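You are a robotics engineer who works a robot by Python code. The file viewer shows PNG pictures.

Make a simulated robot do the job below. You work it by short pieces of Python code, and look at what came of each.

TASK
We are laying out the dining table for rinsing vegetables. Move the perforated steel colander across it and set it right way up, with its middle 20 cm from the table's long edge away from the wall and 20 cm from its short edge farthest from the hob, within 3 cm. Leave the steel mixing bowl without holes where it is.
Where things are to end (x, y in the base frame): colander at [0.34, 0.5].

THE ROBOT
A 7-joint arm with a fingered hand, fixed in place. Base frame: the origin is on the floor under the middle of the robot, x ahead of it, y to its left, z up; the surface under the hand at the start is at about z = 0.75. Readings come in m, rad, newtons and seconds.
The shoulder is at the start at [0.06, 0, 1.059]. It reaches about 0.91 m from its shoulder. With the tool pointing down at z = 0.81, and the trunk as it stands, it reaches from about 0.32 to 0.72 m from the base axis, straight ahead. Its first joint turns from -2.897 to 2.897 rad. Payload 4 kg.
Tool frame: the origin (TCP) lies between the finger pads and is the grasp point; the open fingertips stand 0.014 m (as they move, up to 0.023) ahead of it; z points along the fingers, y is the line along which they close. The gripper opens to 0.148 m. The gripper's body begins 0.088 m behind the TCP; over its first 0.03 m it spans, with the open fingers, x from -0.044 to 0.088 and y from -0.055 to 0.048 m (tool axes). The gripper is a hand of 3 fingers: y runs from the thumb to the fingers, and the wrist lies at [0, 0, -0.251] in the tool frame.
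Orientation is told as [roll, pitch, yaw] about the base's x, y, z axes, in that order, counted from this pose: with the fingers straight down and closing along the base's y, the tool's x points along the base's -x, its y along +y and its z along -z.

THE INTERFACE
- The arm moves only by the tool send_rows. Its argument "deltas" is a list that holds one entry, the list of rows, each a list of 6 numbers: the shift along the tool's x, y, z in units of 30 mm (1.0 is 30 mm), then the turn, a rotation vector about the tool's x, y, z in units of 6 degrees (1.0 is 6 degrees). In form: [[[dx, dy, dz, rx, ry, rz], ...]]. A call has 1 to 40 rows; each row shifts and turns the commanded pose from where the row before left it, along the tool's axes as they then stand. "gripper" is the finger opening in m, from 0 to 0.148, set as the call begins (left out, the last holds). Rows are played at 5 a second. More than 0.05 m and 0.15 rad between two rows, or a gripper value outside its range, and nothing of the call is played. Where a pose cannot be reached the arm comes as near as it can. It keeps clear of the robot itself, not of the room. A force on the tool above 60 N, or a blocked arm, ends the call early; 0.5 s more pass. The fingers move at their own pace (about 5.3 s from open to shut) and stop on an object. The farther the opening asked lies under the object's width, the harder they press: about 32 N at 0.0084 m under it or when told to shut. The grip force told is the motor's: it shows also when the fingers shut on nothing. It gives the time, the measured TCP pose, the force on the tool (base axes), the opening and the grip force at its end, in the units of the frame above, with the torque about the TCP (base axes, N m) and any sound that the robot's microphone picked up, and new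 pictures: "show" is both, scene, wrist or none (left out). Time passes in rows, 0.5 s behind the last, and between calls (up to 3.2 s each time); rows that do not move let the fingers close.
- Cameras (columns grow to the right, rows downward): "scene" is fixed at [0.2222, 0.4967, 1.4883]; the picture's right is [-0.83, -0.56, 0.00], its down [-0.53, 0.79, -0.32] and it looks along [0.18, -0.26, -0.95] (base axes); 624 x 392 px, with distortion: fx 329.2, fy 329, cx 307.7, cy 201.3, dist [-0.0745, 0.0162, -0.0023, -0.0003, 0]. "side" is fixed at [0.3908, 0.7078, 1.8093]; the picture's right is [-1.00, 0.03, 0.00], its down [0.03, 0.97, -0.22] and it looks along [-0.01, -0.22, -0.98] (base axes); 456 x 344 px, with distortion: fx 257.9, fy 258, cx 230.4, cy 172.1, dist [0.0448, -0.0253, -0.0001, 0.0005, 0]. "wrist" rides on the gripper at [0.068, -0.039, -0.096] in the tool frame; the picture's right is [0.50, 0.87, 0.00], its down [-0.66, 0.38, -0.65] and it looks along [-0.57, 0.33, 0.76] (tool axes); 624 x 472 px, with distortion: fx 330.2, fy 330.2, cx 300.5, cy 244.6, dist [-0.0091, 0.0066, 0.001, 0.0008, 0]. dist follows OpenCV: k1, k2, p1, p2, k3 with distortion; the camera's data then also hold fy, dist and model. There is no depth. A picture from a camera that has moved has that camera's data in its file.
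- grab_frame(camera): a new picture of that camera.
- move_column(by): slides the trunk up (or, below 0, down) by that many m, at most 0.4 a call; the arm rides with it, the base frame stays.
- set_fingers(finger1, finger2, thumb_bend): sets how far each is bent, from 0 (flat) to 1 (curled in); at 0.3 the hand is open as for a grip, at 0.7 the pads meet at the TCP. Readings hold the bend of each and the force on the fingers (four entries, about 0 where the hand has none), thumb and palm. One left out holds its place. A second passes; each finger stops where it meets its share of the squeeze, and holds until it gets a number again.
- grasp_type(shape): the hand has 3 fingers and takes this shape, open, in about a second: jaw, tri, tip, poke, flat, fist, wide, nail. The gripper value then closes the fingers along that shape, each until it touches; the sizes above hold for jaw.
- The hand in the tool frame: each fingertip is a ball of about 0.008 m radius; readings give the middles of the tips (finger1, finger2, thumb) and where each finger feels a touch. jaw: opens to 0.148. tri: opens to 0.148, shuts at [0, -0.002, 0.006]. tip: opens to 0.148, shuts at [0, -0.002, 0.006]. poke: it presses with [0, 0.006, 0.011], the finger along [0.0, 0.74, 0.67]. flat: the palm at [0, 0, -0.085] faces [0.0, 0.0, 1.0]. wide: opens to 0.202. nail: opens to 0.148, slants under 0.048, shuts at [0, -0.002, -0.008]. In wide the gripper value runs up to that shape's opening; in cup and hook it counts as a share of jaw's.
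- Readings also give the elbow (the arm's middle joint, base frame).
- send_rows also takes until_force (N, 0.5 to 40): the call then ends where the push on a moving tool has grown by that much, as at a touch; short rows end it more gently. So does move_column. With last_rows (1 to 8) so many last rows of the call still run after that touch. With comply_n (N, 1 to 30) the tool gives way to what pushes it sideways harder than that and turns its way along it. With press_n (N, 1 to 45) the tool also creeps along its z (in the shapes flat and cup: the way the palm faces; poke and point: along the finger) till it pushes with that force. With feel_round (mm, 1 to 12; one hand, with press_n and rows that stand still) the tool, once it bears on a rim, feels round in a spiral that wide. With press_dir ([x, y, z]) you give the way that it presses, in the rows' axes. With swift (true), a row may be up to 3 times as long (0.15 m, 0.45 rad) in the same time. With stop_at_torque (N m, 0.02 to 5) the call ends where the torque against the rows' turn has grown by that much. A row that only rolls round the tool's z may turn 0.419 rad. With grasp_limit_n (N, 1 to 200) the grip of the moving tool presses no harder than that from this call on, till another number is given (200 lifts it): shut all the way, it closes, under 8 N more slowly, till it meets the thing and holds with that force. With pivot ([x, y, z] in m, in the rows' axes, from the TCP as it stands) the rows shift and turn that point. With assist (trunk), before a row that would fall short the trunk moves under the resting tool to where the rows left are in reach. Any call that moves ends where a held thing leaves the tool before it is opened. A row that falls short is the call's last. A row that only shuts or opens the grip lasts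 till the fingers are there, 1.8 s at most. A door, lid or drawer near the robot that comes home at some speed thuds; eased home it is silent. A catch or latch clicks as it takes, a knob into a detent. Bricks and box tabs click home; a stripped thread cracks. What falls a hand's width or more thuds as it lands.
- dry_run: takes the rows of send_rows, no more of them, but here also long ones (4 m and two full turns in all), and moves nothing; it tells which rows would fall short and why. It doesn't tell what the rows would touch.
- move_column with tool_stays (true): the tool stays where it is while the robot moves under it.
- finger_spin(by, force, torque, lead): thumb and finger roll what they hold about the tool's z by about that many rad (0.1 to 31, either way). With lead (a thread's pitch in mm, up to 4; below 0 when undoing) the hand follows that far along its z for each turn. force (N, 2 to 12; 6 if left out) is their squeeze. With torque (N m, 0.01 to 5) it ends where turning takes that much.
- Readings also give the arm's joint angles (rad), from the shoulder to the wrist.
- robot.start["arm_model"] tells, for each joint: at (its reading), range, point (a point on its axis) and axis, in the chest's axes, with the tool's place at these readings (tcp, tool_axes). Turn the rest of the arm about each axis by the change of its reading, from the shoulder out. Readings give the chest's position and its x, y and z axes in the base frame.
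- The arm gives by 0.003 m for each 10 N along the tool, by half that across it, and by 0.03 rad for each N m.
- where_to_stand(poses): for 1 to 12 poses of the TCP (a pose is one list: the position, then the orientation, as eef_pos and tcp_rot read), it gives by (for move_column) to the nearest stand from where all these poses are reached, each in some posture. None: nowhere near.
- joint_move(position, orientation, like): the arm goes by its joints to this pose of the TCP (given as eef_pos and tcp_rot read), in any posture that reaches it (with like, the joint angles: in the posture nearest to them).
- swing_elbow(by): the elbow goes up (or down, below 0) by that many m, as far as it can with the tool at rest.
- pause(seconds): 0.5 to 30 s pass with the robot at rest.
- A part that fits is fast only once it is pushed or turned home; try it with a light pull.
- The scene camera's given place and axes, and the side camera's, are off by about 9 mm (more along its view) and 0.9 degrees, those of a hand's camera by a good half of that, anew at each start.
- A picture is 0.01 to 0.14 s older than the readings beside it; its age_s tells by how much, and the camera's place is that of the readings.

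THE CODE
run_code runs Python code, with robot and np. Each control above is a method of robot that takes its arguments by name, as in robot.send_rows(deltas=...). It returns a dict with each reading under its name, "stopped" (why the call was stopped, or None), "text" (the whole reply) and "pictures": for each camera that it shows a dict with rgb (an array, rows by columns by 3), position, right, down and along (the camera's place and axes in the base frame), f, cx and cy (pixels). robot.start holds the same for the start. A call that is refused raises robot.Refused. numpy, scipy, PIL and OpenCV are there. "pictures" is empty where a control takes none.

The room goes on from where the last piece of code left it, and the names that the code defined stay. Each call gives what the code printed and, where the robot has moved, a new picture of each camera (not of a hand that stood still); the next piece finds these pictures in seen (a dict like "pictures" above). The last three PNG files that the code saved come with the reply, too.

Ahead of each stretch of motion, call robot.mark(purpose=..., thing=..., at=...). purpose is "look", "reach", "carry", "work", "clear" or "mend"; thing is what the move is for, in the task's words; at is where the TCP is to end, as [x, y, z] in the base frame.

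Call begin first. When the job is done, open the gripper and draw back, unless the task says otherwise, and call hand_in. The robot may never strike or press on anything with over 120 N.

Request:
begin()

```text
The code runs in /workdir/runs/start0.
clock: 0.0
eef_pos: [0.4975, 0.1992, 0.9816]
tcp_rot: [-0.001, -0.001, 0.001]
wrist_force: [-0.3, -0.7, -1.0]
moment: [-0.01, 0.01, 0.0]
grip_width: 0.1479
grip_force: 0.0
shape: jaw
bend: [0.3, 0.3, 0.3]
finger forces: [0.1, 0.1, 0.0, 0.1, 0.0, 0.0]
fingertips: [[0.071, 0.0416, 0.0062], [-0.0707, 0.0416, 0.0061], [0.0002, -0.0817, 0.0057]]
joint angles: [-0.321, 0.443, 0.143, 1.606, -0.07, 1.098, -1.087]
elbow: [0.2247, 0.058, 1.3454]
trunk travel left (down, up): [-0.494, 0.096]
chest position: [0.0001, -0.0006, 1.0586]
chest axes: [[1.0, 0.0002, -0.0001], [-0.0002, 1.0, -0.0001], [0.0001, 0.0001, 1.0]]
at 0 s; pictures: scene, wrist, side
```

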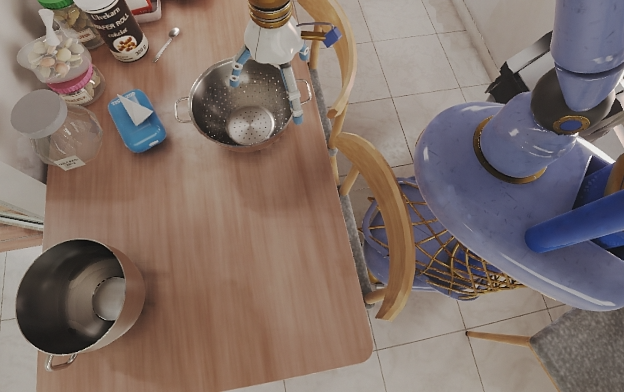

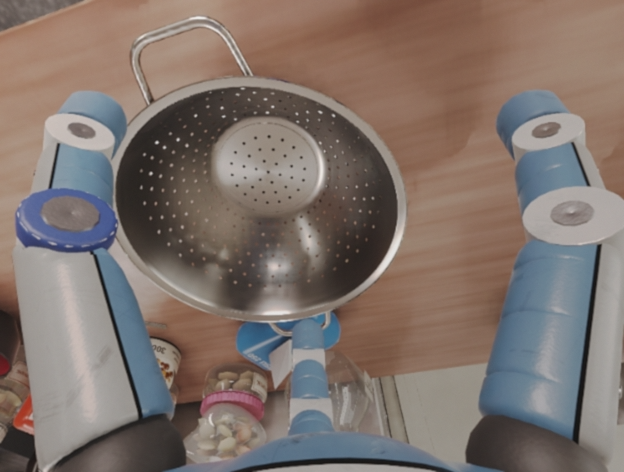

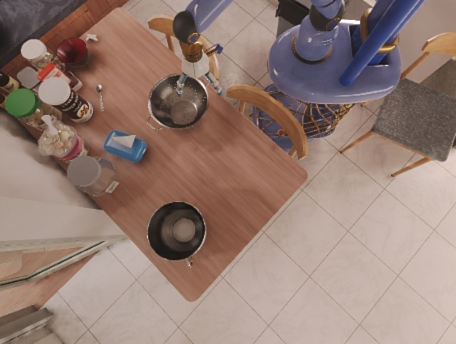

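```python
import cv2
from PIL import Image
S=robot.start
print(S.keys())
P=S['pictures']
for k,p in P.items():
    print(k,{a:b for a,b in p.items() if a!='rgb'})
    im=Image.fromarray(p['rgb']); s=3 if k=='side' else 2
    im.resize((im.width*s,im.height*s),Image.LANCZOS).save(f'{k}0.png')
print(S['arm_model'])
```

```text
dict_keys(['stopped', 'text', 'clock', 'eef_pos', 'tcp_rot', 'wrist_force', 'moment', 'grip_width', 'grip_force', 'shape', 'bend', 'finger forces', 'fingertips', 'joint angles', 'elbow', 'trunk travel left (down, up)', 'chest position', 'chest axes', 'pictures', 'arm_model'])
scene {'position': array([0.2222, 0.4967, 1.4883]), 'right': array([-0.8315, -0.5555,  0.    ]), 'down': array([-0.5269,  0.7886, -0.3169]), 'along': array([ 0.1761, -0.2635, -0.9485]), 'f': 329.2, 'cx': 307.7, 'cy': 201.3, 'fy': 329.0, 'dist': array([-0.0745,  0.0162, -0.0023, -0.0003,  0.    ]), 'model': 'radial', 'age_s': 0.023}
wrist {'position': array([0.4309, 0.1603, 1.077 ]), 'right': array([-0.4997,  0.8662, -0.0013]), 'down': array([0.6548, 0.3788, 0.654 ]), 'along': array([ 0.5669,  0.3259, -0.7565]), 'f': 330.2, 'cx': 300.5, 'cy': 244.6, 'fy': 330.2, 'dist': array([-0.0091,  0.0066,  0.001 ,  0.0008,  0.    ]), 'model': 'radial', 'age_s': 0.04}
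side {'position': array([0.3908, 0.7078, 1.8093]), 'right': array([-0.9996,  0.0289,  0.    ]), 'down': array([ 0.0282,  0.975 , -0.2204]), 'along': array([-0.0064, -0.2203, -0.9754]), 'f': 257.9, 'cx': 230.4, 'cy': 172.1, 'fy': 258.0, 'dist': array([ 0.0448, -0.0253, -0.0001,  0.0005,  0.    ]), 'model': 'radial', 'age_s': 0.042}
{'at': [-0.32079, 0.44366, 0.14382, 1.60553, -0.06946, 1.09729, -1.08821], 'range': [[-2.86234, 2.86234], [-1.46608, 2.05949], [-2.56563, 2.56563], [0.03491, 2.56563], [-2.86234, 2.86234], [-2.00713, 2.00713], [-3.00197, 3.00197]], 'point': [[0.0599, -0.0001, -0.1617], [0.0599, -0.0001, 0.0002], [0.1011, 0.0135, 0.0914], [0.2263, 0.0607, 0.2887], [0.3238, 0.1089, 0.274], [0.4972, 0.1997, 0.1737], [0.4972, 0.1997, 0.1037]], 'axis': [[0.0001, 0.0001, -1.0], [-0.3154, 0.949, 0.0001], [0.4073, 0.1353, 0.9032], [-0.435, 0.8983, 0.0616], [0.7884, 0.4131, -0.4558], [-0.4641, 0.8858, -0.0002], [0.0003, 0.0, -1.0]], 'slides': [False, False, False, False, False, False, False], 'tcp': [0.4973, 0.1997, -0.0769], 'tool_axes': [[-1.0, -0.0001, -0.0003], [-0.0001, 1.0, 0.0], [0.0003, 0.0, -1.0]]}
at 0 s; pictures: scene0.png, wrist0.png, side0.png
```

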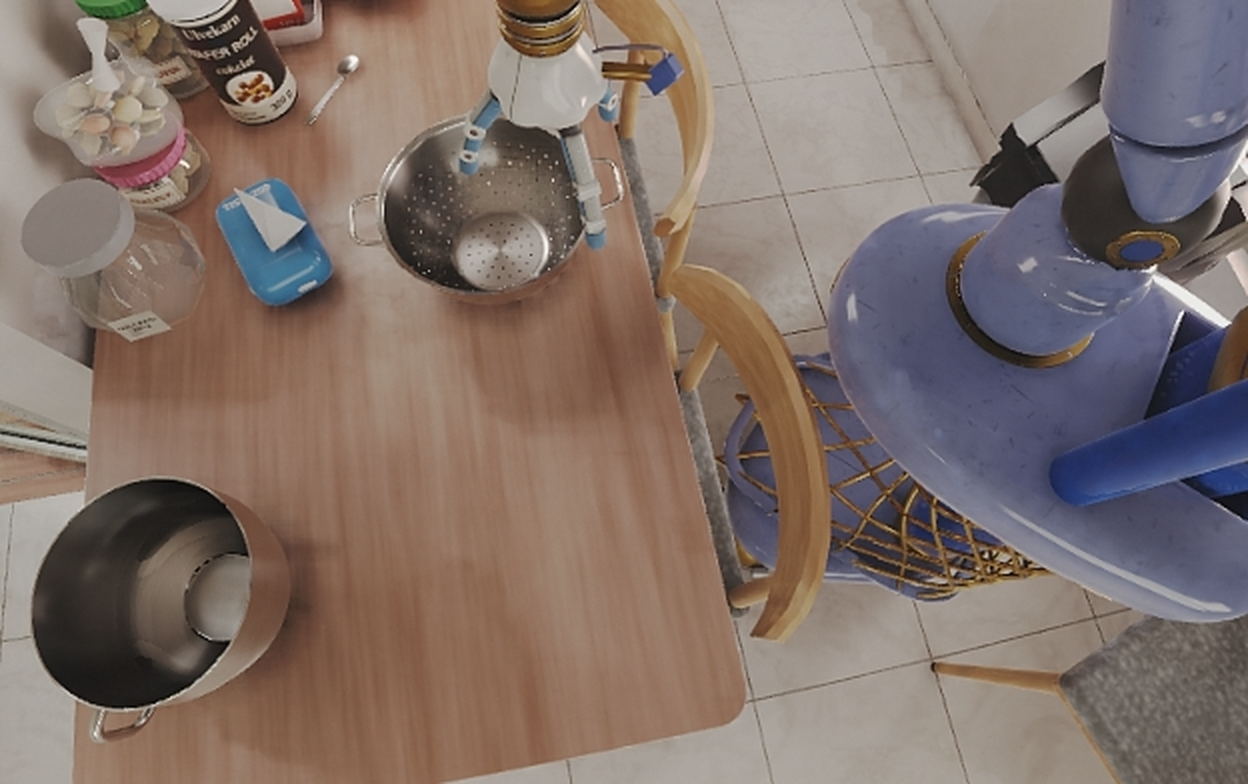

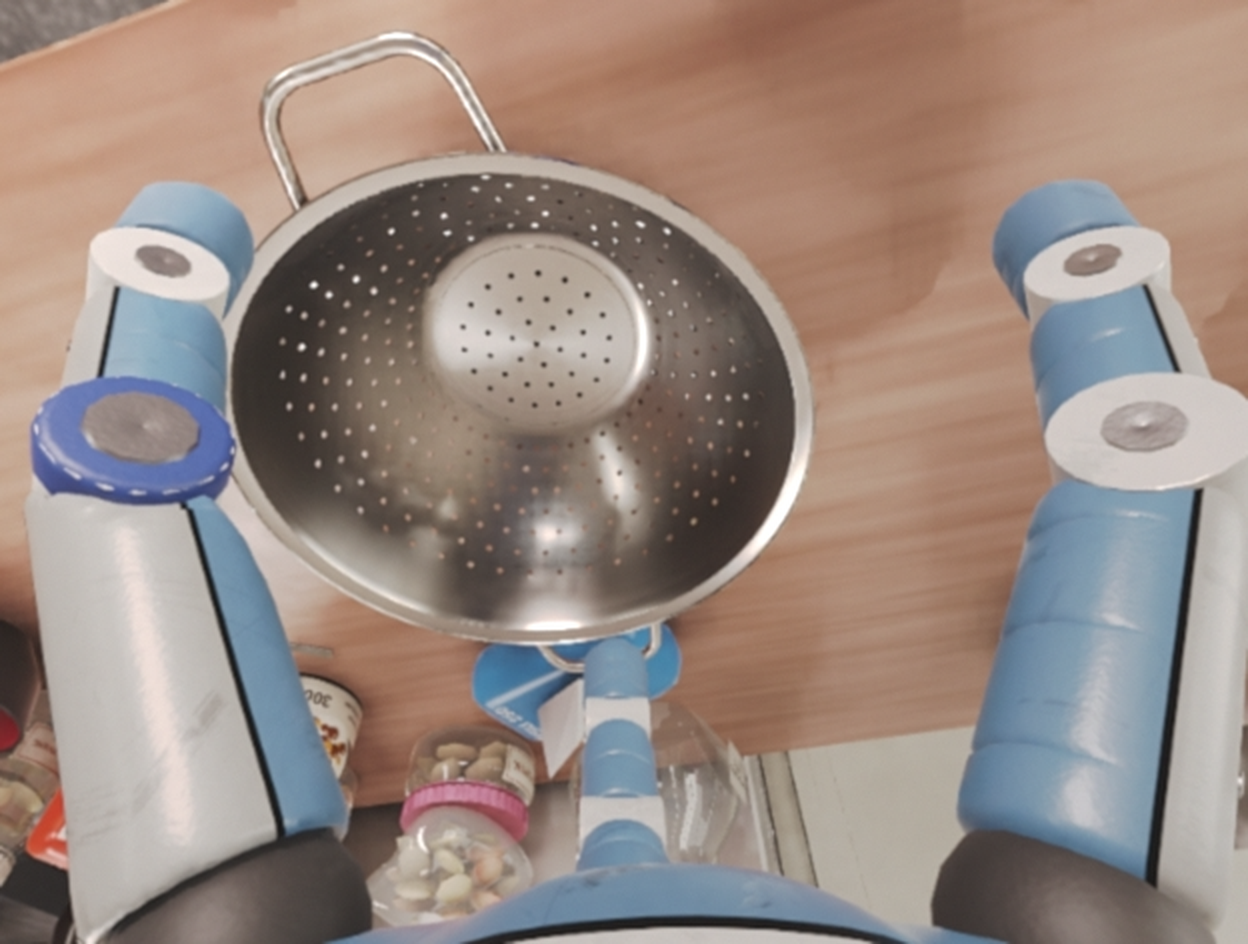

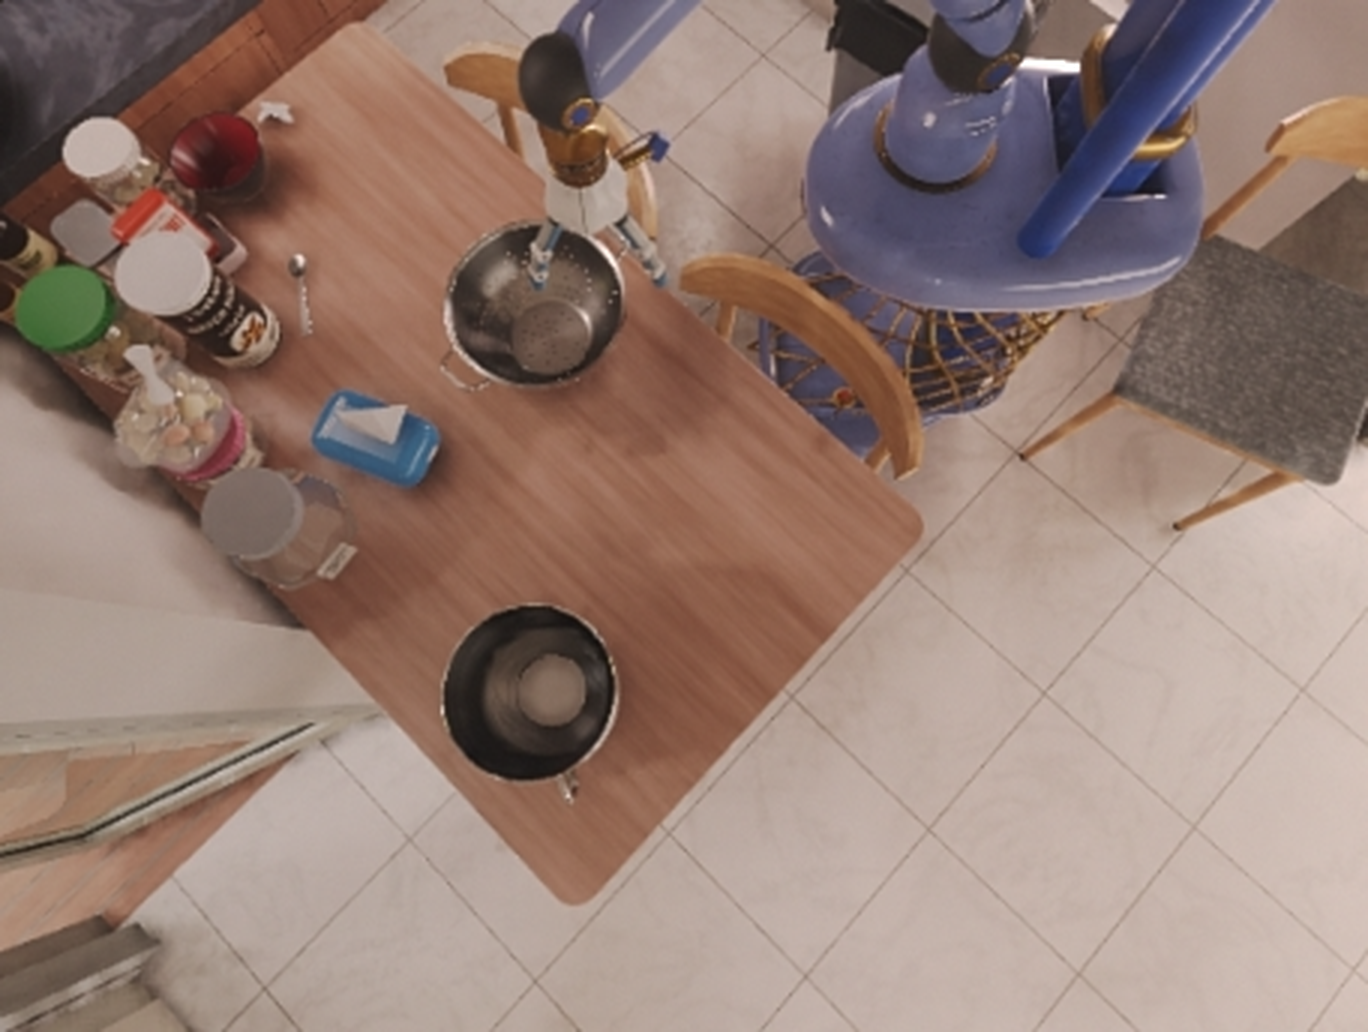

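```python
from scipy.optimize import least_squares
from scipy.spatial.transform import Rotation as Rot
def KD(p): return np.array([[p['f'],0,p['cx']],[0,p['fy'],p['cy']],[0,0,1.]]),np.array(p['dist'],float)
def RC(p): return np.array([p['right'],p['down'],p['along']])
def ray(p,uv):
    K,D=KD(p); n=cv2.undistortPoints(np.array(uv,float).reshape(-1,1,2),K,D).reshape(-1,2)
    return np.c_[n,np.ones(len(n))]@RC(p)
def onz(p,uv,z):
    d=ray(p,uv); t=(z-p['position'][2])/d[:,2]; return p['position']+d*t[:,None]
def proj(p,X):
    K,D=KD(p); Xc=(np.atleast_2d(X)-p['position'])@RC(p).T
    return cv2.projectPoints(Xc.reshape(-1,1,3),np.zeros(3),np.zeros(3),K,D)[0].reshape(-1,2)
def sc(uv,s): return (np.array(uv,float)+.5)/s-.5
rim={'wrist':sc([(500,152),(600,168),(700,218),(770,290),(808,370),(813,430),(795,505),(740,575),(660,622),(550,643),(450,633),(350,596),(280,544),(240,490),(250,255),(300,208),(400,165)],2),
'scene':sc([(378,205),(385,170),(410,140),(445,120),(390,250),(420,278),(460,292),(500,294),(545,277),(575,250)],2),
'side':sc([(444,310),(455,270),(485,237),(520,222),(460,352),(495,380),(535,387),(580,374),(612,343),(626,300),(615,262)],3)}
def fitc(pts):
    r=least_squares(lambda q:np.hypot(pts[:,0]-q[0],pts[:,1]-q[1])-q[2],[*pts[:,:2].mean(0),.1]); return r.x,np.std(r.fun)
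for z in [.80,.82,.84,.85,.86,.88]:
    print(z,{k:(np.round(fitc(onz(P[k],v,z))[0],4),round(fitc(onz(P[k],v,z))[1],4)) for k,v in rim.items()})
def tri(obs):
    A=np.zeros((3,3));b=np.zeros(3)
    for p,uv in obs:
        d=ray(p,uv)[0];d/=np.linalg.norm(d);M=np.eye(3)-np.outer(d,d);A+=M;b+=M@p['position']
    return np.linalg.solve(A,b)
print('bottom',tri([(P['wrist'],sc((536,343),2)),(P['scene'],sc((502,250),2)),(P['side'],sc((551,337),3))]))
for k,uv,s in[('wrist',(536,343),2),('scene',(502,250),2),('side',(551,337),3)]: print(k,onz(P[k],sc(uv,s),.76))
print('long edge scene',onz(P['scene'],sc([(622,160),(660,320),(700,490),(742,670)],2),.75))
print('short edge scene',onz(P['scene'],sc([(715,727),(600,750),(450,781)],2),.75))
print('long edge side',onz(P['side'],sc([(385,36),(500,140),(740,355),(910,503)],3),.75))
print('short side',onz(P['side'],sc([(915,545),(790,685),(600,893)],3),.75))
print('wrist edge',onz(P['wrist'],sc([(0,66),(110,0)],2),.75))
# fingertips check
def Rtool(rpy): return Rot.from_euler('xyz',rpy).as_matrix()@np.diag([-1.,1,-1])
tips=np.array(S['eef_pos'])+np.array(S['fingertips'])@Rtool(S['tcp_rot']).T
for k,s in[('wrist',2),('scene',2),('side',3)]: print(k,(proj(P[k],tips)+.5)*s-.5)
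def crop(p,box,s,name):
    im=Image.fromarray(p['rgb']).crop(box); im.resize((im.width*s,im.height*s),Image.BICUBIC).save(name)
crop(P['scene'],(160,0,360,180),6,'c1.png'); crop(P['side'],(130,30,250,150),8,'c2.png')
```

```text
0.8 {'wrist': (array([0.6481, 0.2326, 0.1569]), np.float64(0.0006)), 'scene': (array([0.6343, 0.1687, 0.1371]), np.float64(0.0014)), 'side': (array([0.5978, 0.1602, 0.1279]), np.float64(0.0009))}
0.82 {'wrist': (array([0.6324, 0.2274, 0.1455]), np.float64(0.0006)), 'scene': (array([0.6224, 0.1783, 0.1331]), np.float64(0.0014)), 'side': (array([0.5937, 0.171 , 0.1253]), np.float64(0.0008))}
0.84 {'wrist': (array([0.6168, 0.2222, 0.1342]), np.float64(0.0005)), 'scene': (array([0.6104, 0.1878, 0.1291]), np.float64(0.0013)), 'side': (array([0.5896, 0.1819, 0.1228]), np.float64(0.0008))}
0.85 {'wrist': (array([0.6089, 0.2195, 0.1286]), np.float64(0.0005)), 'scene': (array([0.6044, 0.1926, 0.1271]), np.float64(0.0013)), 'side': (array([0.5875, 0.1873, 0.1215]), np.float64(0.0008))}
0.86 {'wrist': (array([0.6011, 0.2169, 0.1229]), np.float64(0.0005)), 'scene': (array([0.5984, 0.1973, 0.1251]), np.float64(0.0013)), 'side': (array([0.5855, 0.1927, 0.1203]), np.float64(0.0008))}
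0.88 {'wrist': (array([0.5854, 0.2117, 0.1116]), np.float64(0.0005)), 'scene': (array([0.5864, 0.2069, 0.1211]), np.float64(0.0012)), 'side': (array([0.5813, 0.2036, 0.1177]), np.float64(0.0008))}
bottom [0.57887925 0.21128638 0.78832579]
wrist [[0.59641491 0.21498903 0.76      ]]
scene [[0.59179252 0.204208   0.76      ]]
side [[0.58252586 0.19479708 0.76      ]]
long edge scene [[ 0.54615009 -0.0031072   0.75      ]
 [ 0.37411749  0.17129399  0.75      ]
 [ 0.2219681   0.32515585  0.75      ]
 [ 0.08295366  0.46523036  0.75      ]]
short edge scene [[0.07734783 0.52890872 0.75      ]
 [0.16412697 0.61288607 0.75      ]
 [0.2737721  0.72343304 0.75      ]]
long edge side [[ 0.85346738 -0.33580123  0.75      ]
 [ 0.66602115 -0.14242519  0.75      ]
 [ 0.3065623   0.2261686   0.75      ]
 [ 0.07754608  0.45682572  0.75      ]]
short side [[0.07610841 0.51684987 0.75      ]
 [0.26004244 0.70159869 0.75      ]
 [0.51355111 0.94802114 0.75      ]]
wrist edge [[ 0.59803194 -0.03727611  0.75      ]
 [ 0.54987988  0.00116034  0.75      ]]
wrist [[1073.07493995  235.1890972 ]
 [ 606.38854068  687.06945827]
 [ 141.49925538  235.94515353]]
scene [[585.14095993 239.73717288]
 [461.754773   168.39530866]
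 [597.22896738 114.12158719]]
side [[650.56935527 287.82446409]
 [530.08682238 290.6892802 ]
 [590.01338993 195.43752767]]
at 0 s; pictures: c1.png, c2.png
```

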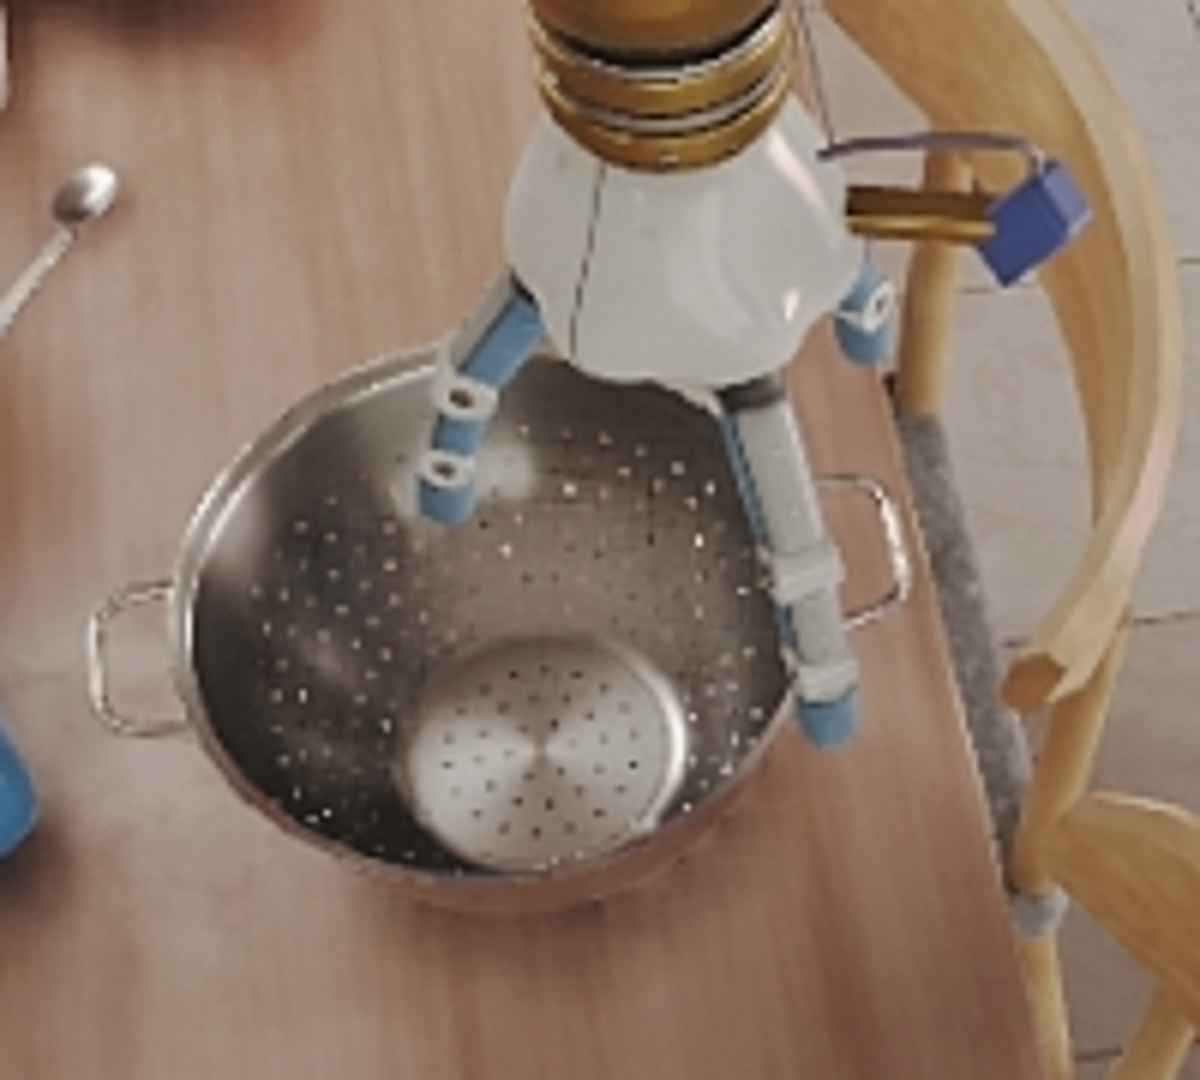

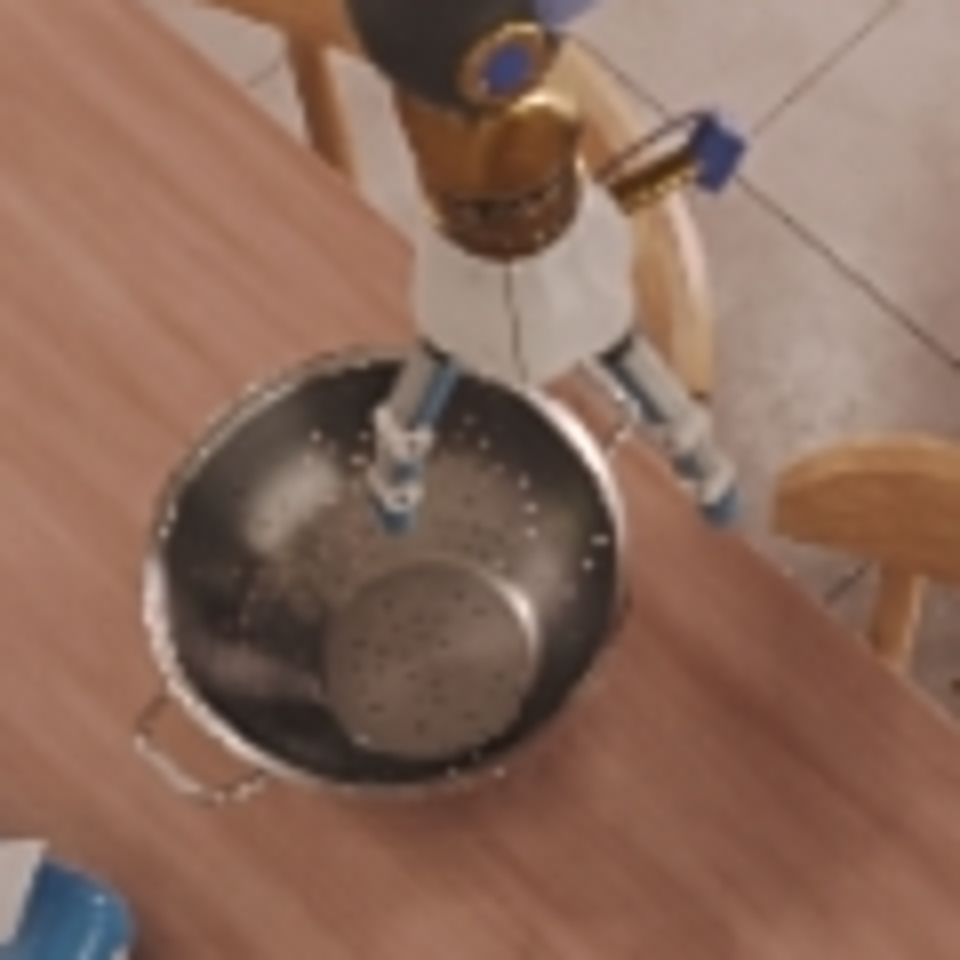

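```python
def adj(p,q):
    p=dict(p); R=Rot.from_rotvec(q[3:]).as_matrix()
    p['position']=p['position']+q[:3]
    for a in('right','down','along'): p[a]=R@p[a]
    return p
c1=lambda uv: sc(uv,6)+[160,0]
c2=lambda uv: sc(uv,8)+[130,30]
rim['scene']=c1([(440,342),(360,365),(290,410),(230,470),(185,550),(170,630),(183,710),(235,785),(310,840),(400,873),(500,882),(600,860),(690,815),(760,745)])
rim['side']=c2([(390,345),(320,355),(250,393),(190,455),(152,530),(143,610),(162,690),(215,750),(290,786),(370,795),(450,785),(530,742),(590,675),(622,590),(622,510),(590,435)])
tipobs={'scene':{0:c1((828,722)),1:c1((447,498)),2:c1((864,340))},'side':{0:c2((720,505)),1:c2((393,515))}}
bot={'wrist':sc((536,343),2),'scene':c1((540,750)),'side':c2((432,660))}
# outer handle middles
hA={'wrist':sc((345,57),2),'scene':c1((896,545))}
hB={'scene':c1((95,662)),'side':c2((172,770))}
edge={'wrist':sc([(0,66),(110,0)],2),'scene':sc([(622,160),(660,320),(700,490),(742,670)],2),'side':sc([(385,36),(500,140),(740,355),(910,503)],3)}
edge2={'scene':sc([(715,727),(600,750),(450,781)],2),'side':sc([(915,545),(790,685),(600,893)],3)}
cams=['scene','side','wrist']
def res(x):
    r=[];cx,cy,cz,R,bz=x[18:23];A=x[23:26];B=x[26:29];th,d1,d2,tz=x[29:33]
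    for i,k in enumerate(cams):
        q=x[6*i:6*i+6];p=adj(P[k],q);f=.55 if k=='wrist' else 1
        r+=list(q[:3]/(.006*f))+list(q[3:]/(.01*f))
        pts=onz(p,rim[k],cz); r+=list((np.hypot(pts[:,0]-cx,pts[:,1]-cy)-R)/(.001 if k=='wrist' else .002))
        r+=list((proj(p,[cx,cy,bz])[0]-bot[k])/.7)
        for j,uv in tipobs.get(k,{}).items(): r+=list((proj(p,tips[j])[0]-uv)/1.)
        if k in hA: r+=list((proj(p,A)[0]-hA[k])/2)
        if k in hB: r+=list((proj(p,B)[0]-hB[k])/1.5)
        e=onz(p,edge[k],tz); r+=list((e[:,0]*np.cos(th)+e[:,1]*np.sin(th)-d1)/.004)
        if k in edge2:
            e=onz(p,edge2[k],tz); r+=list((-e[:,0]*np.sin(th)+e[:,1]*np.cos(th)-d2)/.004)
    r+=[(tz-.75)/.005,(A[2]-B[2])/.002,((A[0]+B[0])/2-cx)/.002,((A[1]+B[1])/2-cy)/.002]
    return np.array(r)
x0=np.r_[np.zeros(18),.585,.21,.875,.117,.78,.5,.1,.86,.68,.32,.86,np.pi/4,.385,.31,.75]
o=least_squares(res,x0); X=o.x
sd=np.sqrt(np.diag(np.linalg.inv(o.jac.T@o.jac)))
np.set_printoptions(precision=4,suppress=True)
print(X[:18].reshape(3,6));print(X[18:]);print(sd[18:]);print(o.cost,len(o.fun))
th,d1,d2=X[29:32]
n1=np.array([np.cos(th),np.sin(th)]);n2=np.array([-np.sin(th),np.cos(th)])
print('goal',n1*(d1+.2)+n2*(d2-.2))
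Q={k:X[6*i:6*i+6] for i,k in enumerate(cams)}
PA={k:adj(P[k],Q[k]) for k in cams}
print('chair end',tri([(PA['scene'],sc((770,636),2)),(PA['side'],sc((907,474),3))]),tri([(PA['scene'],sc((680,272),2)),(PA['side'],sc((686,268),3))]))
crop(P['wrist'],(100,0,430,340),4,'c3.png')
```

```text
[[ 0.0085  0.0013 -0.007  -0.0015  0.0015  0.006 ]
 [-0.0013  0.0004 -0.0007  0.0092 -0.0121  0.0054]
 [ 0.0005 -0.0034  0.0052  0.0015 -0.0027 -0.0017]]
[0.5974 0.2118 0.8723 0.1194 0.7662 0.4915 0.1097 0.8681 0.703  0.3146
 0.8682 0.7809 0.3941 0.3135 0.7501]
[0.0021 0.002  0.0033 0.0009 0.0042 0.0023 0.0028 0.0057 0.0039 0.0031
 0.0056 0.0065 0.0027 0.0047 0.0047]
22.806243236352067 109
goal [0.3421 0.4988]
chair end [0.077  0.4127 0.7006] [0.3964 0.1057 0.7578]
at 0 s; pictures: c3.png
```

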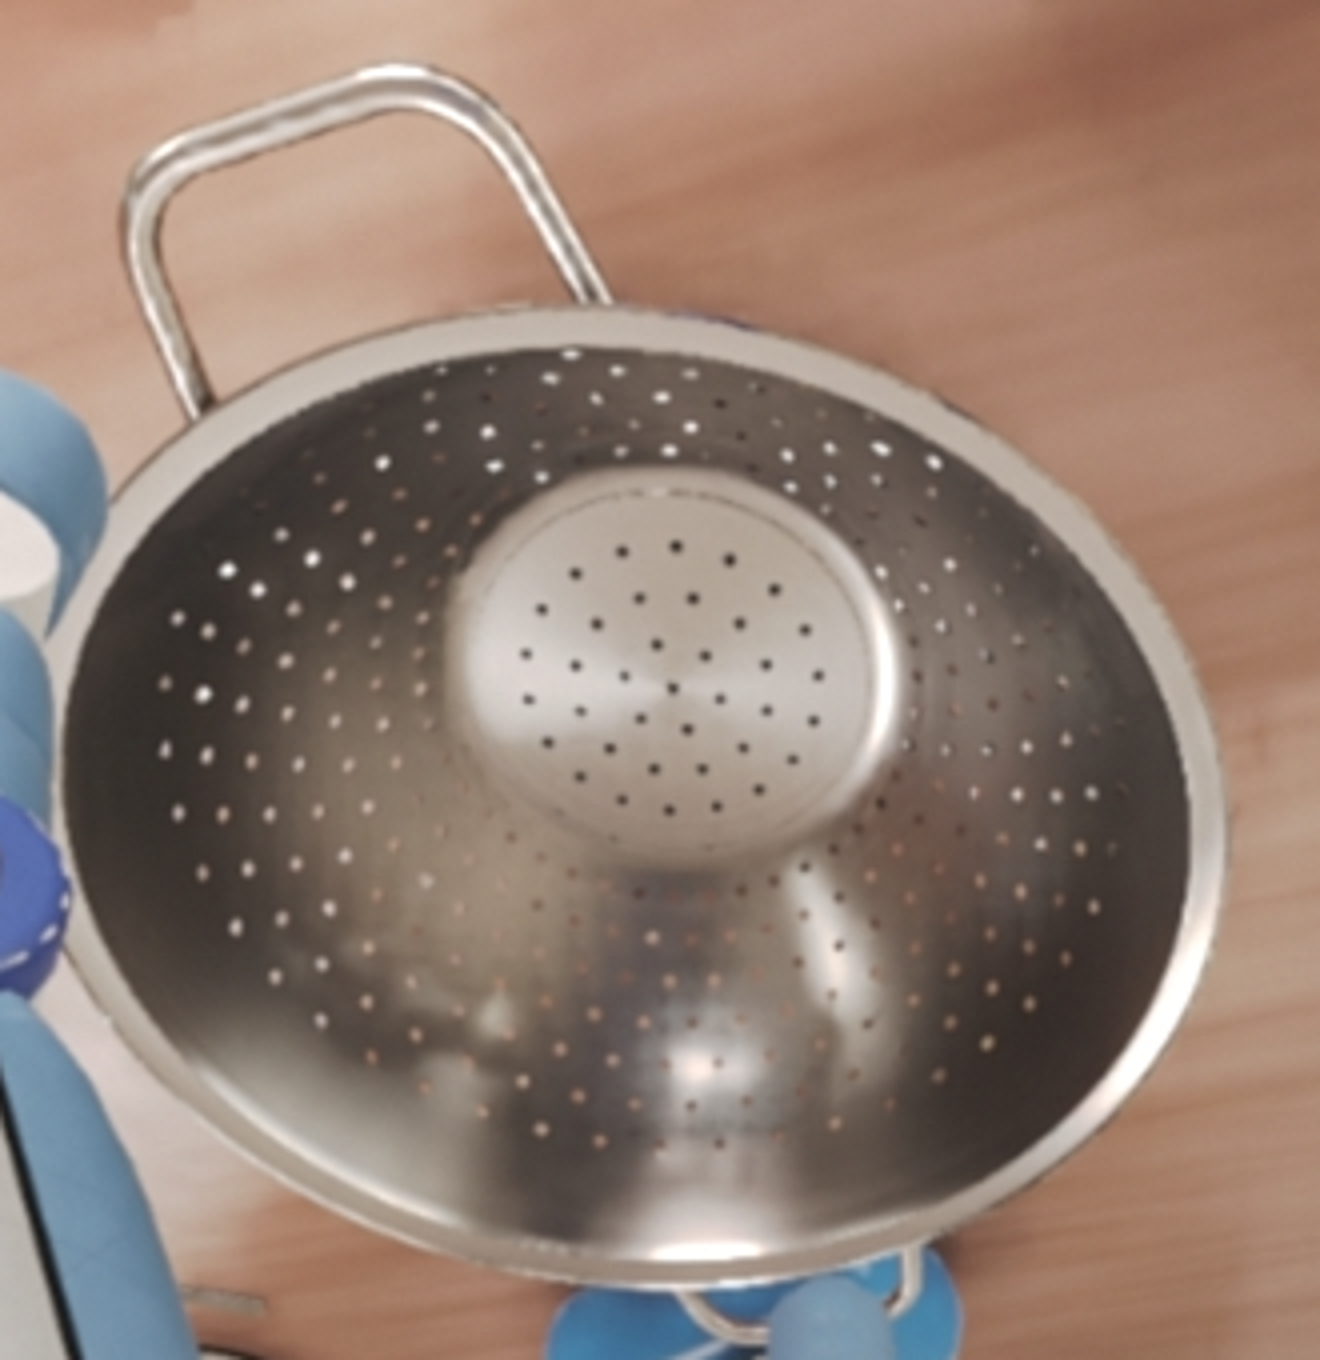

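```python
c3=lambda uv: sc(uv,4)+[100,0]
C=X[18:20].copy()
rings={'inner rim':[(570,348),(760,366),(940,447),(1100,590),(1180,750),(1190,880),(1140,1040),(1000,1175),(700,1255),(65,730),(110,580),(250,440),(400,372)],
'h1':[(178,617),(165,683),(165,750),(178,812),(202,872),(236,927),(275,976),(321,1021),(371,1057),(425,1088),(482,1111),(541,1129),(600,1141),(660,1146),(720,1144),(835,1123),(890,1104),(940,1076),(988,1043),(1029,1003),(1066,958),(1094,906),(1112,848),(1122,790)],
'h2':[(228,570),(208,631),(203,693),(207,756),(223,814),(248,869),(282,919),(322,964),(366,1002),(416,1034),(522,1081),(578,1096),(635,1104),(691,1106),(747,1102),(855,1074),(951,1022),(992,988),(1029,946),(1058,900),(1080,848),(1091,793)],
'h3':[(258,590),(244,646),(242,704),(251,761),(269,814),(296,863),(329,908),(368,947),(412,983),(612,1060),(663,1064),(770,1056),(820,1044),(914,1000),(954,969),(990,933),(1020,891),(1042,843),(1056,796)],
'h4':[(312,558),(294,608),(286,660),(287,713),(298,764),(317,811),(344,855),(545,1001),(594,1014),(643,1022),(693,1023),(1017,794),(1026,747)],
'h5':[(348,581),(333,627),(330,675),(335,720),(348,765),(368,806),(670,981),(714,981),(974,792),(987,750),(988,656)],
'floor':[(660,468),(800,505),(890,610),(900,700),(840,810),(680,868),(520,810),(448,680),(480,540),(570,485)]}
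for k,v in rings.items():
    f=lambda q:np.linalg.norm(onz(PA['wrist'],c3(v),q[1])[:,:2]-C,axis=1)-q[0]
    r=least_squares(f,[.1,.84]);print(k,r.x,r.fun.std().round(4))
# thumb joints in tool frame
Rt=Rtool(S['tcp_rot']);p=P['wrist']
for uv in[(142,427),(163,260)]:
    d=ray(p,sc(uv,2))[0]@Rt;o_=(p['position']-S['eef_pos'])@Rt
    for xx in(.009,.012): print(o_+d*(xx-o_[0])/d[0])
```

```text
inner rim [0.1128 0.8682] 0.0009
h1 [0.1054 0.8349] 0.0003
h2 [0.1015 0.8233] 0.0002
h3 [0.0963 0.8121] 0.0004
h4 [0.0897 0.8019] 0.0004
h5 [0.0817 0.7923] 0.0005
floor [0.0594 0.7679] 0.0009
[ 0.009  -0.0603 -0.0401]
[ 0.012  -0.0592 -0.043 ]
[ 0.009  -0.072  -0.0108]
[ 0.012  -0.0703 -0.0152]
at 0 s; pictures: none, as the robot has not moved
```

```python
from scipy.spatial.transform import Slerp
def rows_from(p0,R0,poses):
    out=[];p=np.array(p0,float);R=R0
    for q,Rq in poses:
        out.append([*(R.T@(q-p)/.03),*(Rot.from_matrix(R.T@Rq).as_rotvec()/np.radians(6))]);p=np.array(q);R=Rq
    return [[list(map(float,r)) for r in out]]
def ease(n): t=np.arange(1,n+1)/n; return t*t*(3-2*t)
def bez(pts,t):
    pts=[np.array(a,float) for a in pts]
    while len(pts)>1: pts=[(1-t)*a+t*b for a,b in zip(pts,pts[1:])]
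    return pts[0]
def path(st,ctrl,rpy,n):
    p0=np.array(st['eef_pos']);R0=Rtool(st['tcp_rot']);sl=Slerp([0,1],Rot.from_matrix([R0,Rtool(rpy)]))
    return rows_from(p0,R0,[(bez([p0,*ctrl],t),sl(t).as_matrix()) for t in ease(n)])
lean=np.radians(14)
print(robot.where_to_stand(poses=[[C[0],C[1]-.102,.83,lean,0,0],[.34,.398,.83,lean,0,0],[.34,.398,.9,lean,0,0]])['text'])
pre=[C[0],C[1]-.102,.915]
rows=path(S,[[C[0]-.015,C[1]-.09,.975],pre],[lean,0,0],15)
d=robot.dry_run(deltas=rows);print(d['text'])
```

```text
by: 0.0
every row is in reach
fingertips at the last pose, as now bent (base frame): [[0.526, 0.152, 0.919], [0.668, 0.152, 0.919], [0.597, 0.032, 0.89]]
at 0 s; pictures: scene, wrist, side
```

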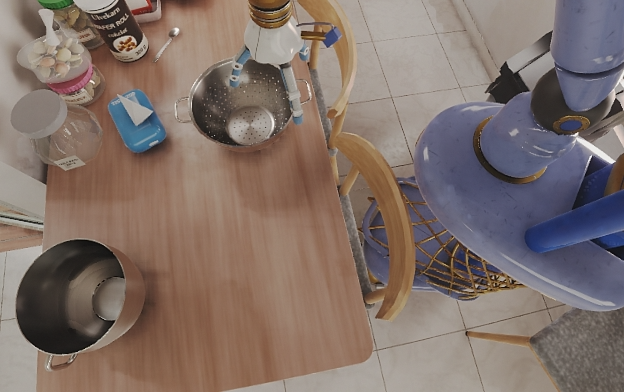

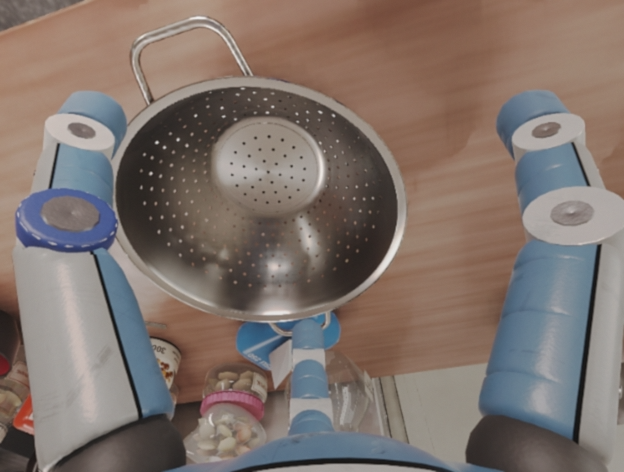

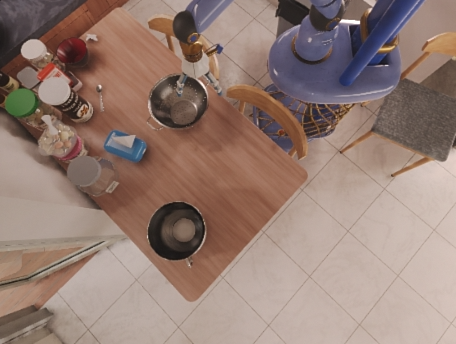

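```python
robot.mark(purpose='reach',thing='perforated steel colander',at=[float(v) for v in pre])
s1=robot.send_rows(deltas=rows,gripper=0.055,show='both');print(s1['text'])
crop(s1['pictures']['wrist'],(0,0,624,472),2,'w1.png');crop(s1['pictures']['scene'],(160,0,360,180),6,'c1.png')
```

```text
clock: 3.3
eef_pos: [0.5983, 0.1103, 0.9154]
tcp_rot: [0.242, 0.001, 0.002]
wrist_force: [-1.5, -0.2, -0.9]
moment: [0.02, 0.01, -0.01]
grip_width: 0.0545
grip_force: 0.0
shape: jaw
bend: [0.56, 0.55, 0.55]
finger forces: [0.1, 0.0, 0.0, 0.1, 0.0, 0.0]
fingertips: [[0.0303, 0.0169, 0.006], [-0.0307, 0.0184, 0.0063], [0.0, -0.0367, 0.0054]]
joint angles: [0.038, 0.703, 0.202, 1.417, 0.131, 1.007, -1.525]
elbow: [0.3045, -0.0043, 1.2931]
joints allow a turn about the tool's z of: [5.061, -2.094]
trunk travel left (down, up): [-0.494, 0.096]
chest position: [0.0002, -0.0007, 1.0586]
chest axes: [[1.0, 0.0, -0.0002], [0.0, 1.0, 0.0], [0.0002, 0.0, 1.0]]
at 4 s; pictures: scene, wrist, side, w1.png, c1.png
```

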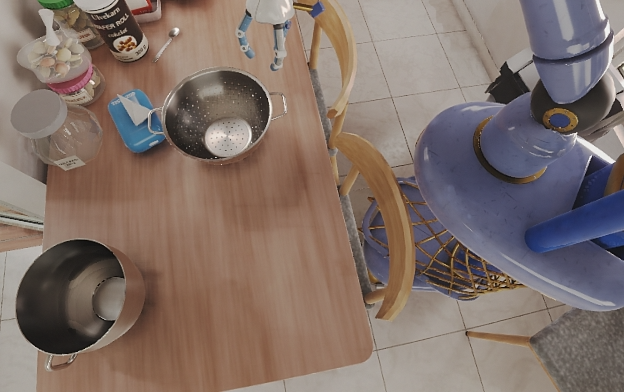

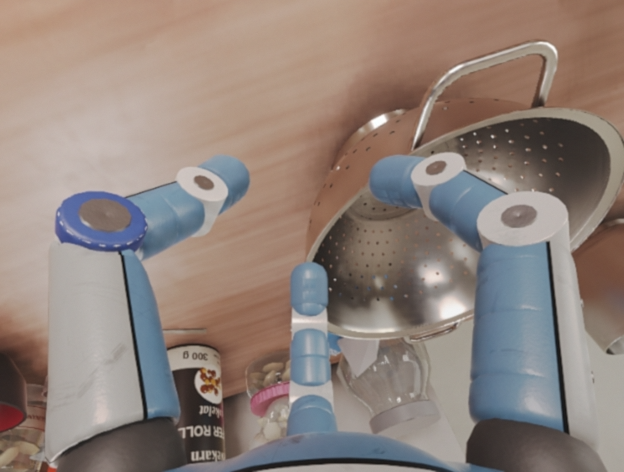

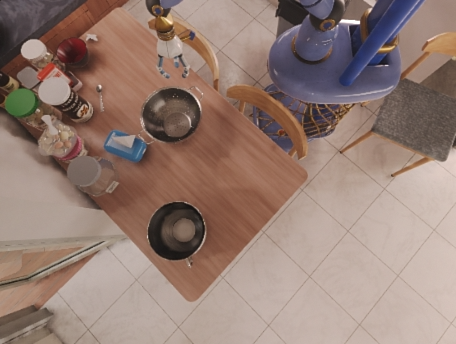

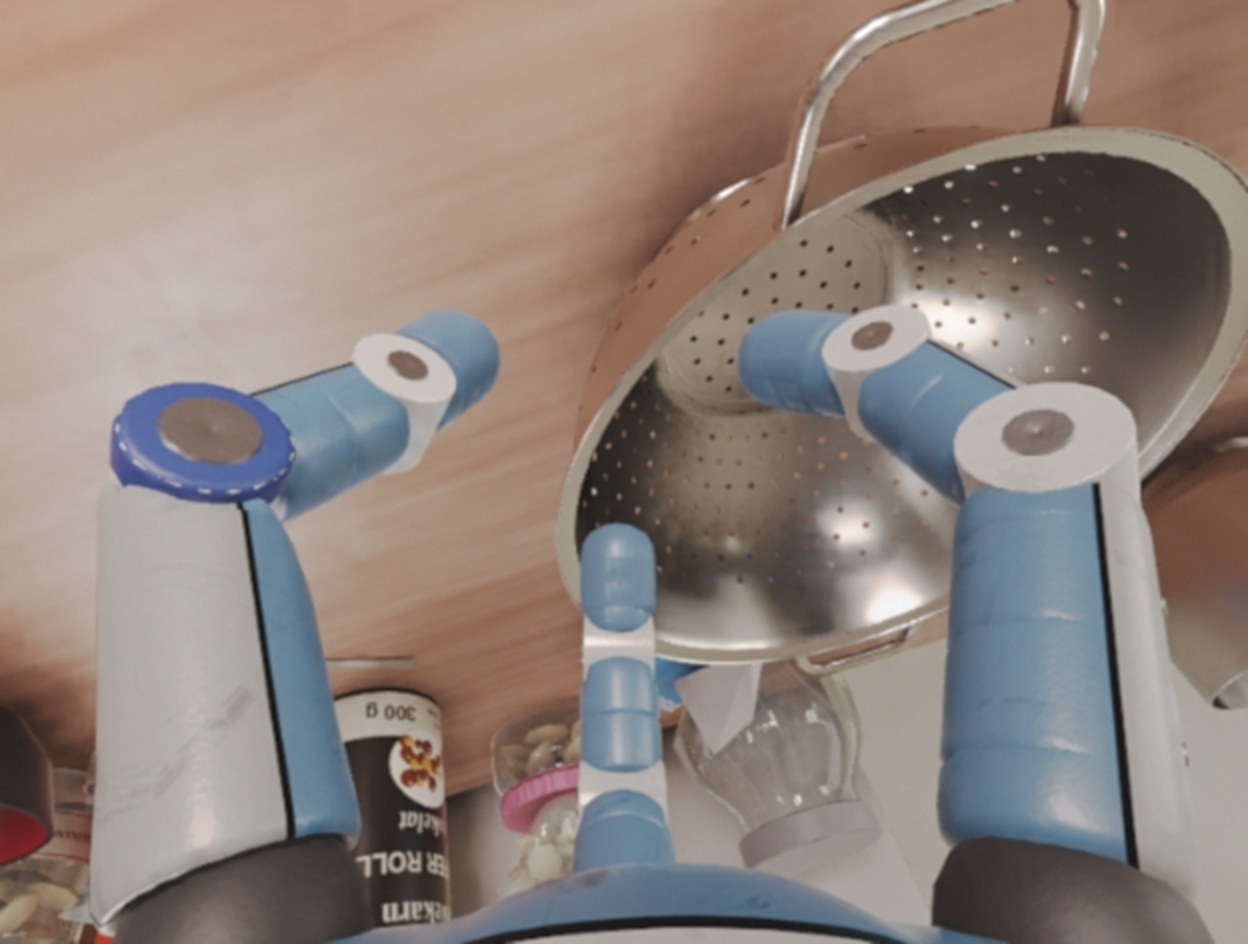

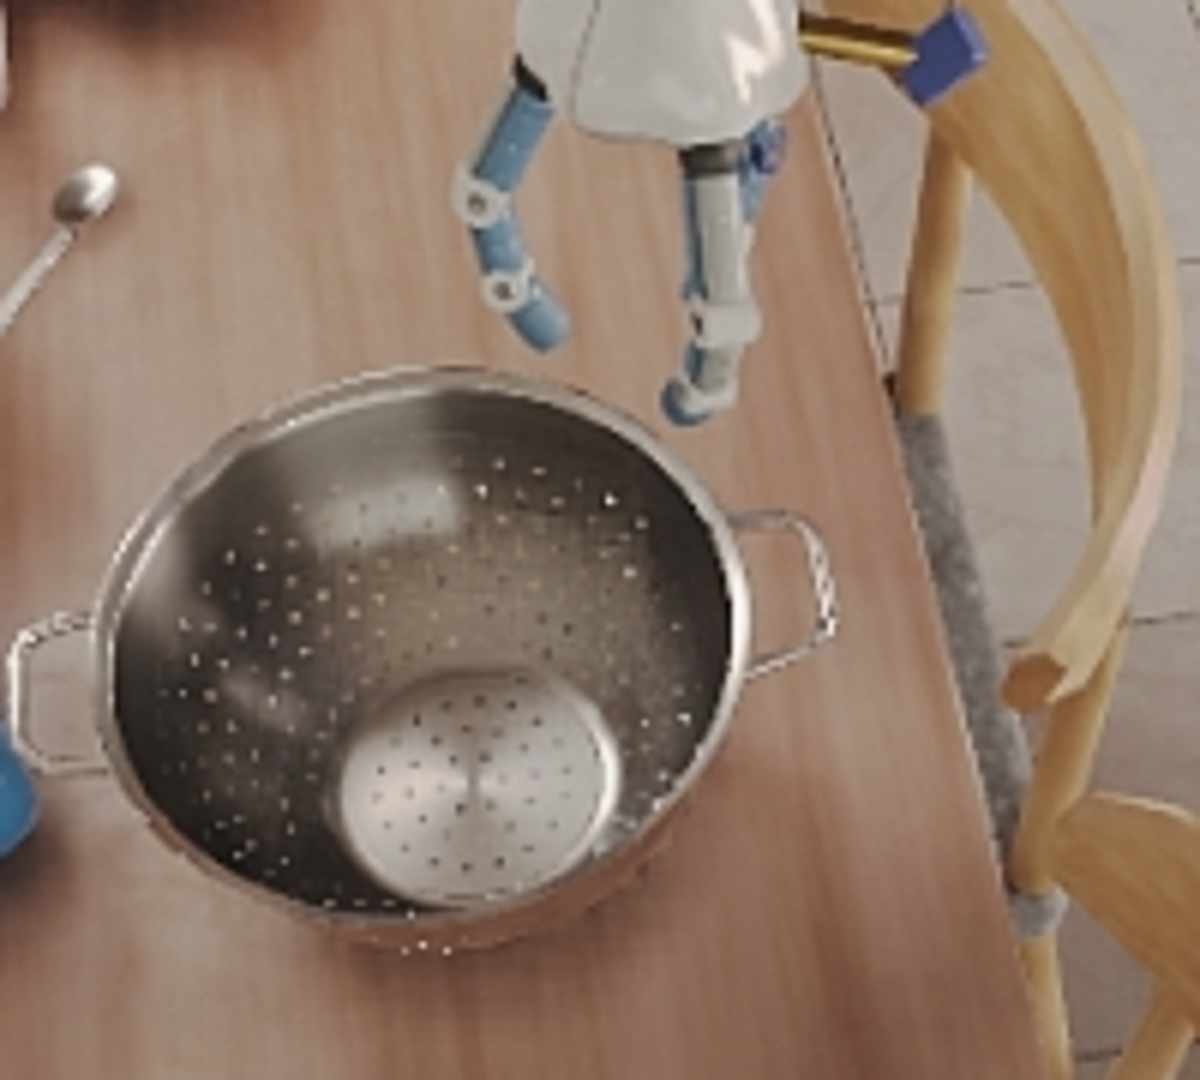

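```python
g=[robot.grab_frame(camera=c) for c in('scene','side','wrist')]
print(g[0].keys(),g[0]['text'])
P2={}
for a in g:P2.update(a['pictures'])
for k in P2: print(k,np.abs(cv2.GaussianBlur(P2[k]['rgb'],(5,5),0).astype(int)-cv2.GaussianBlur(seen[k]['rgb'],(5,5),0)).max())
crop(P2['wrist'],(0,0,624,472),2,'w1.png');crop(P2['scene'],(100,0,300,180),6,'c1.png');crop(P2['side'],(100,50,220,170),8,'c2.png')
```

```text
dict_keys(['stopped', 'text', 'taken', 'pictures']) taken
scene 2
side 2
wrist 16
at 4 s; pictures: w1.png, c1.png, c2.png
```

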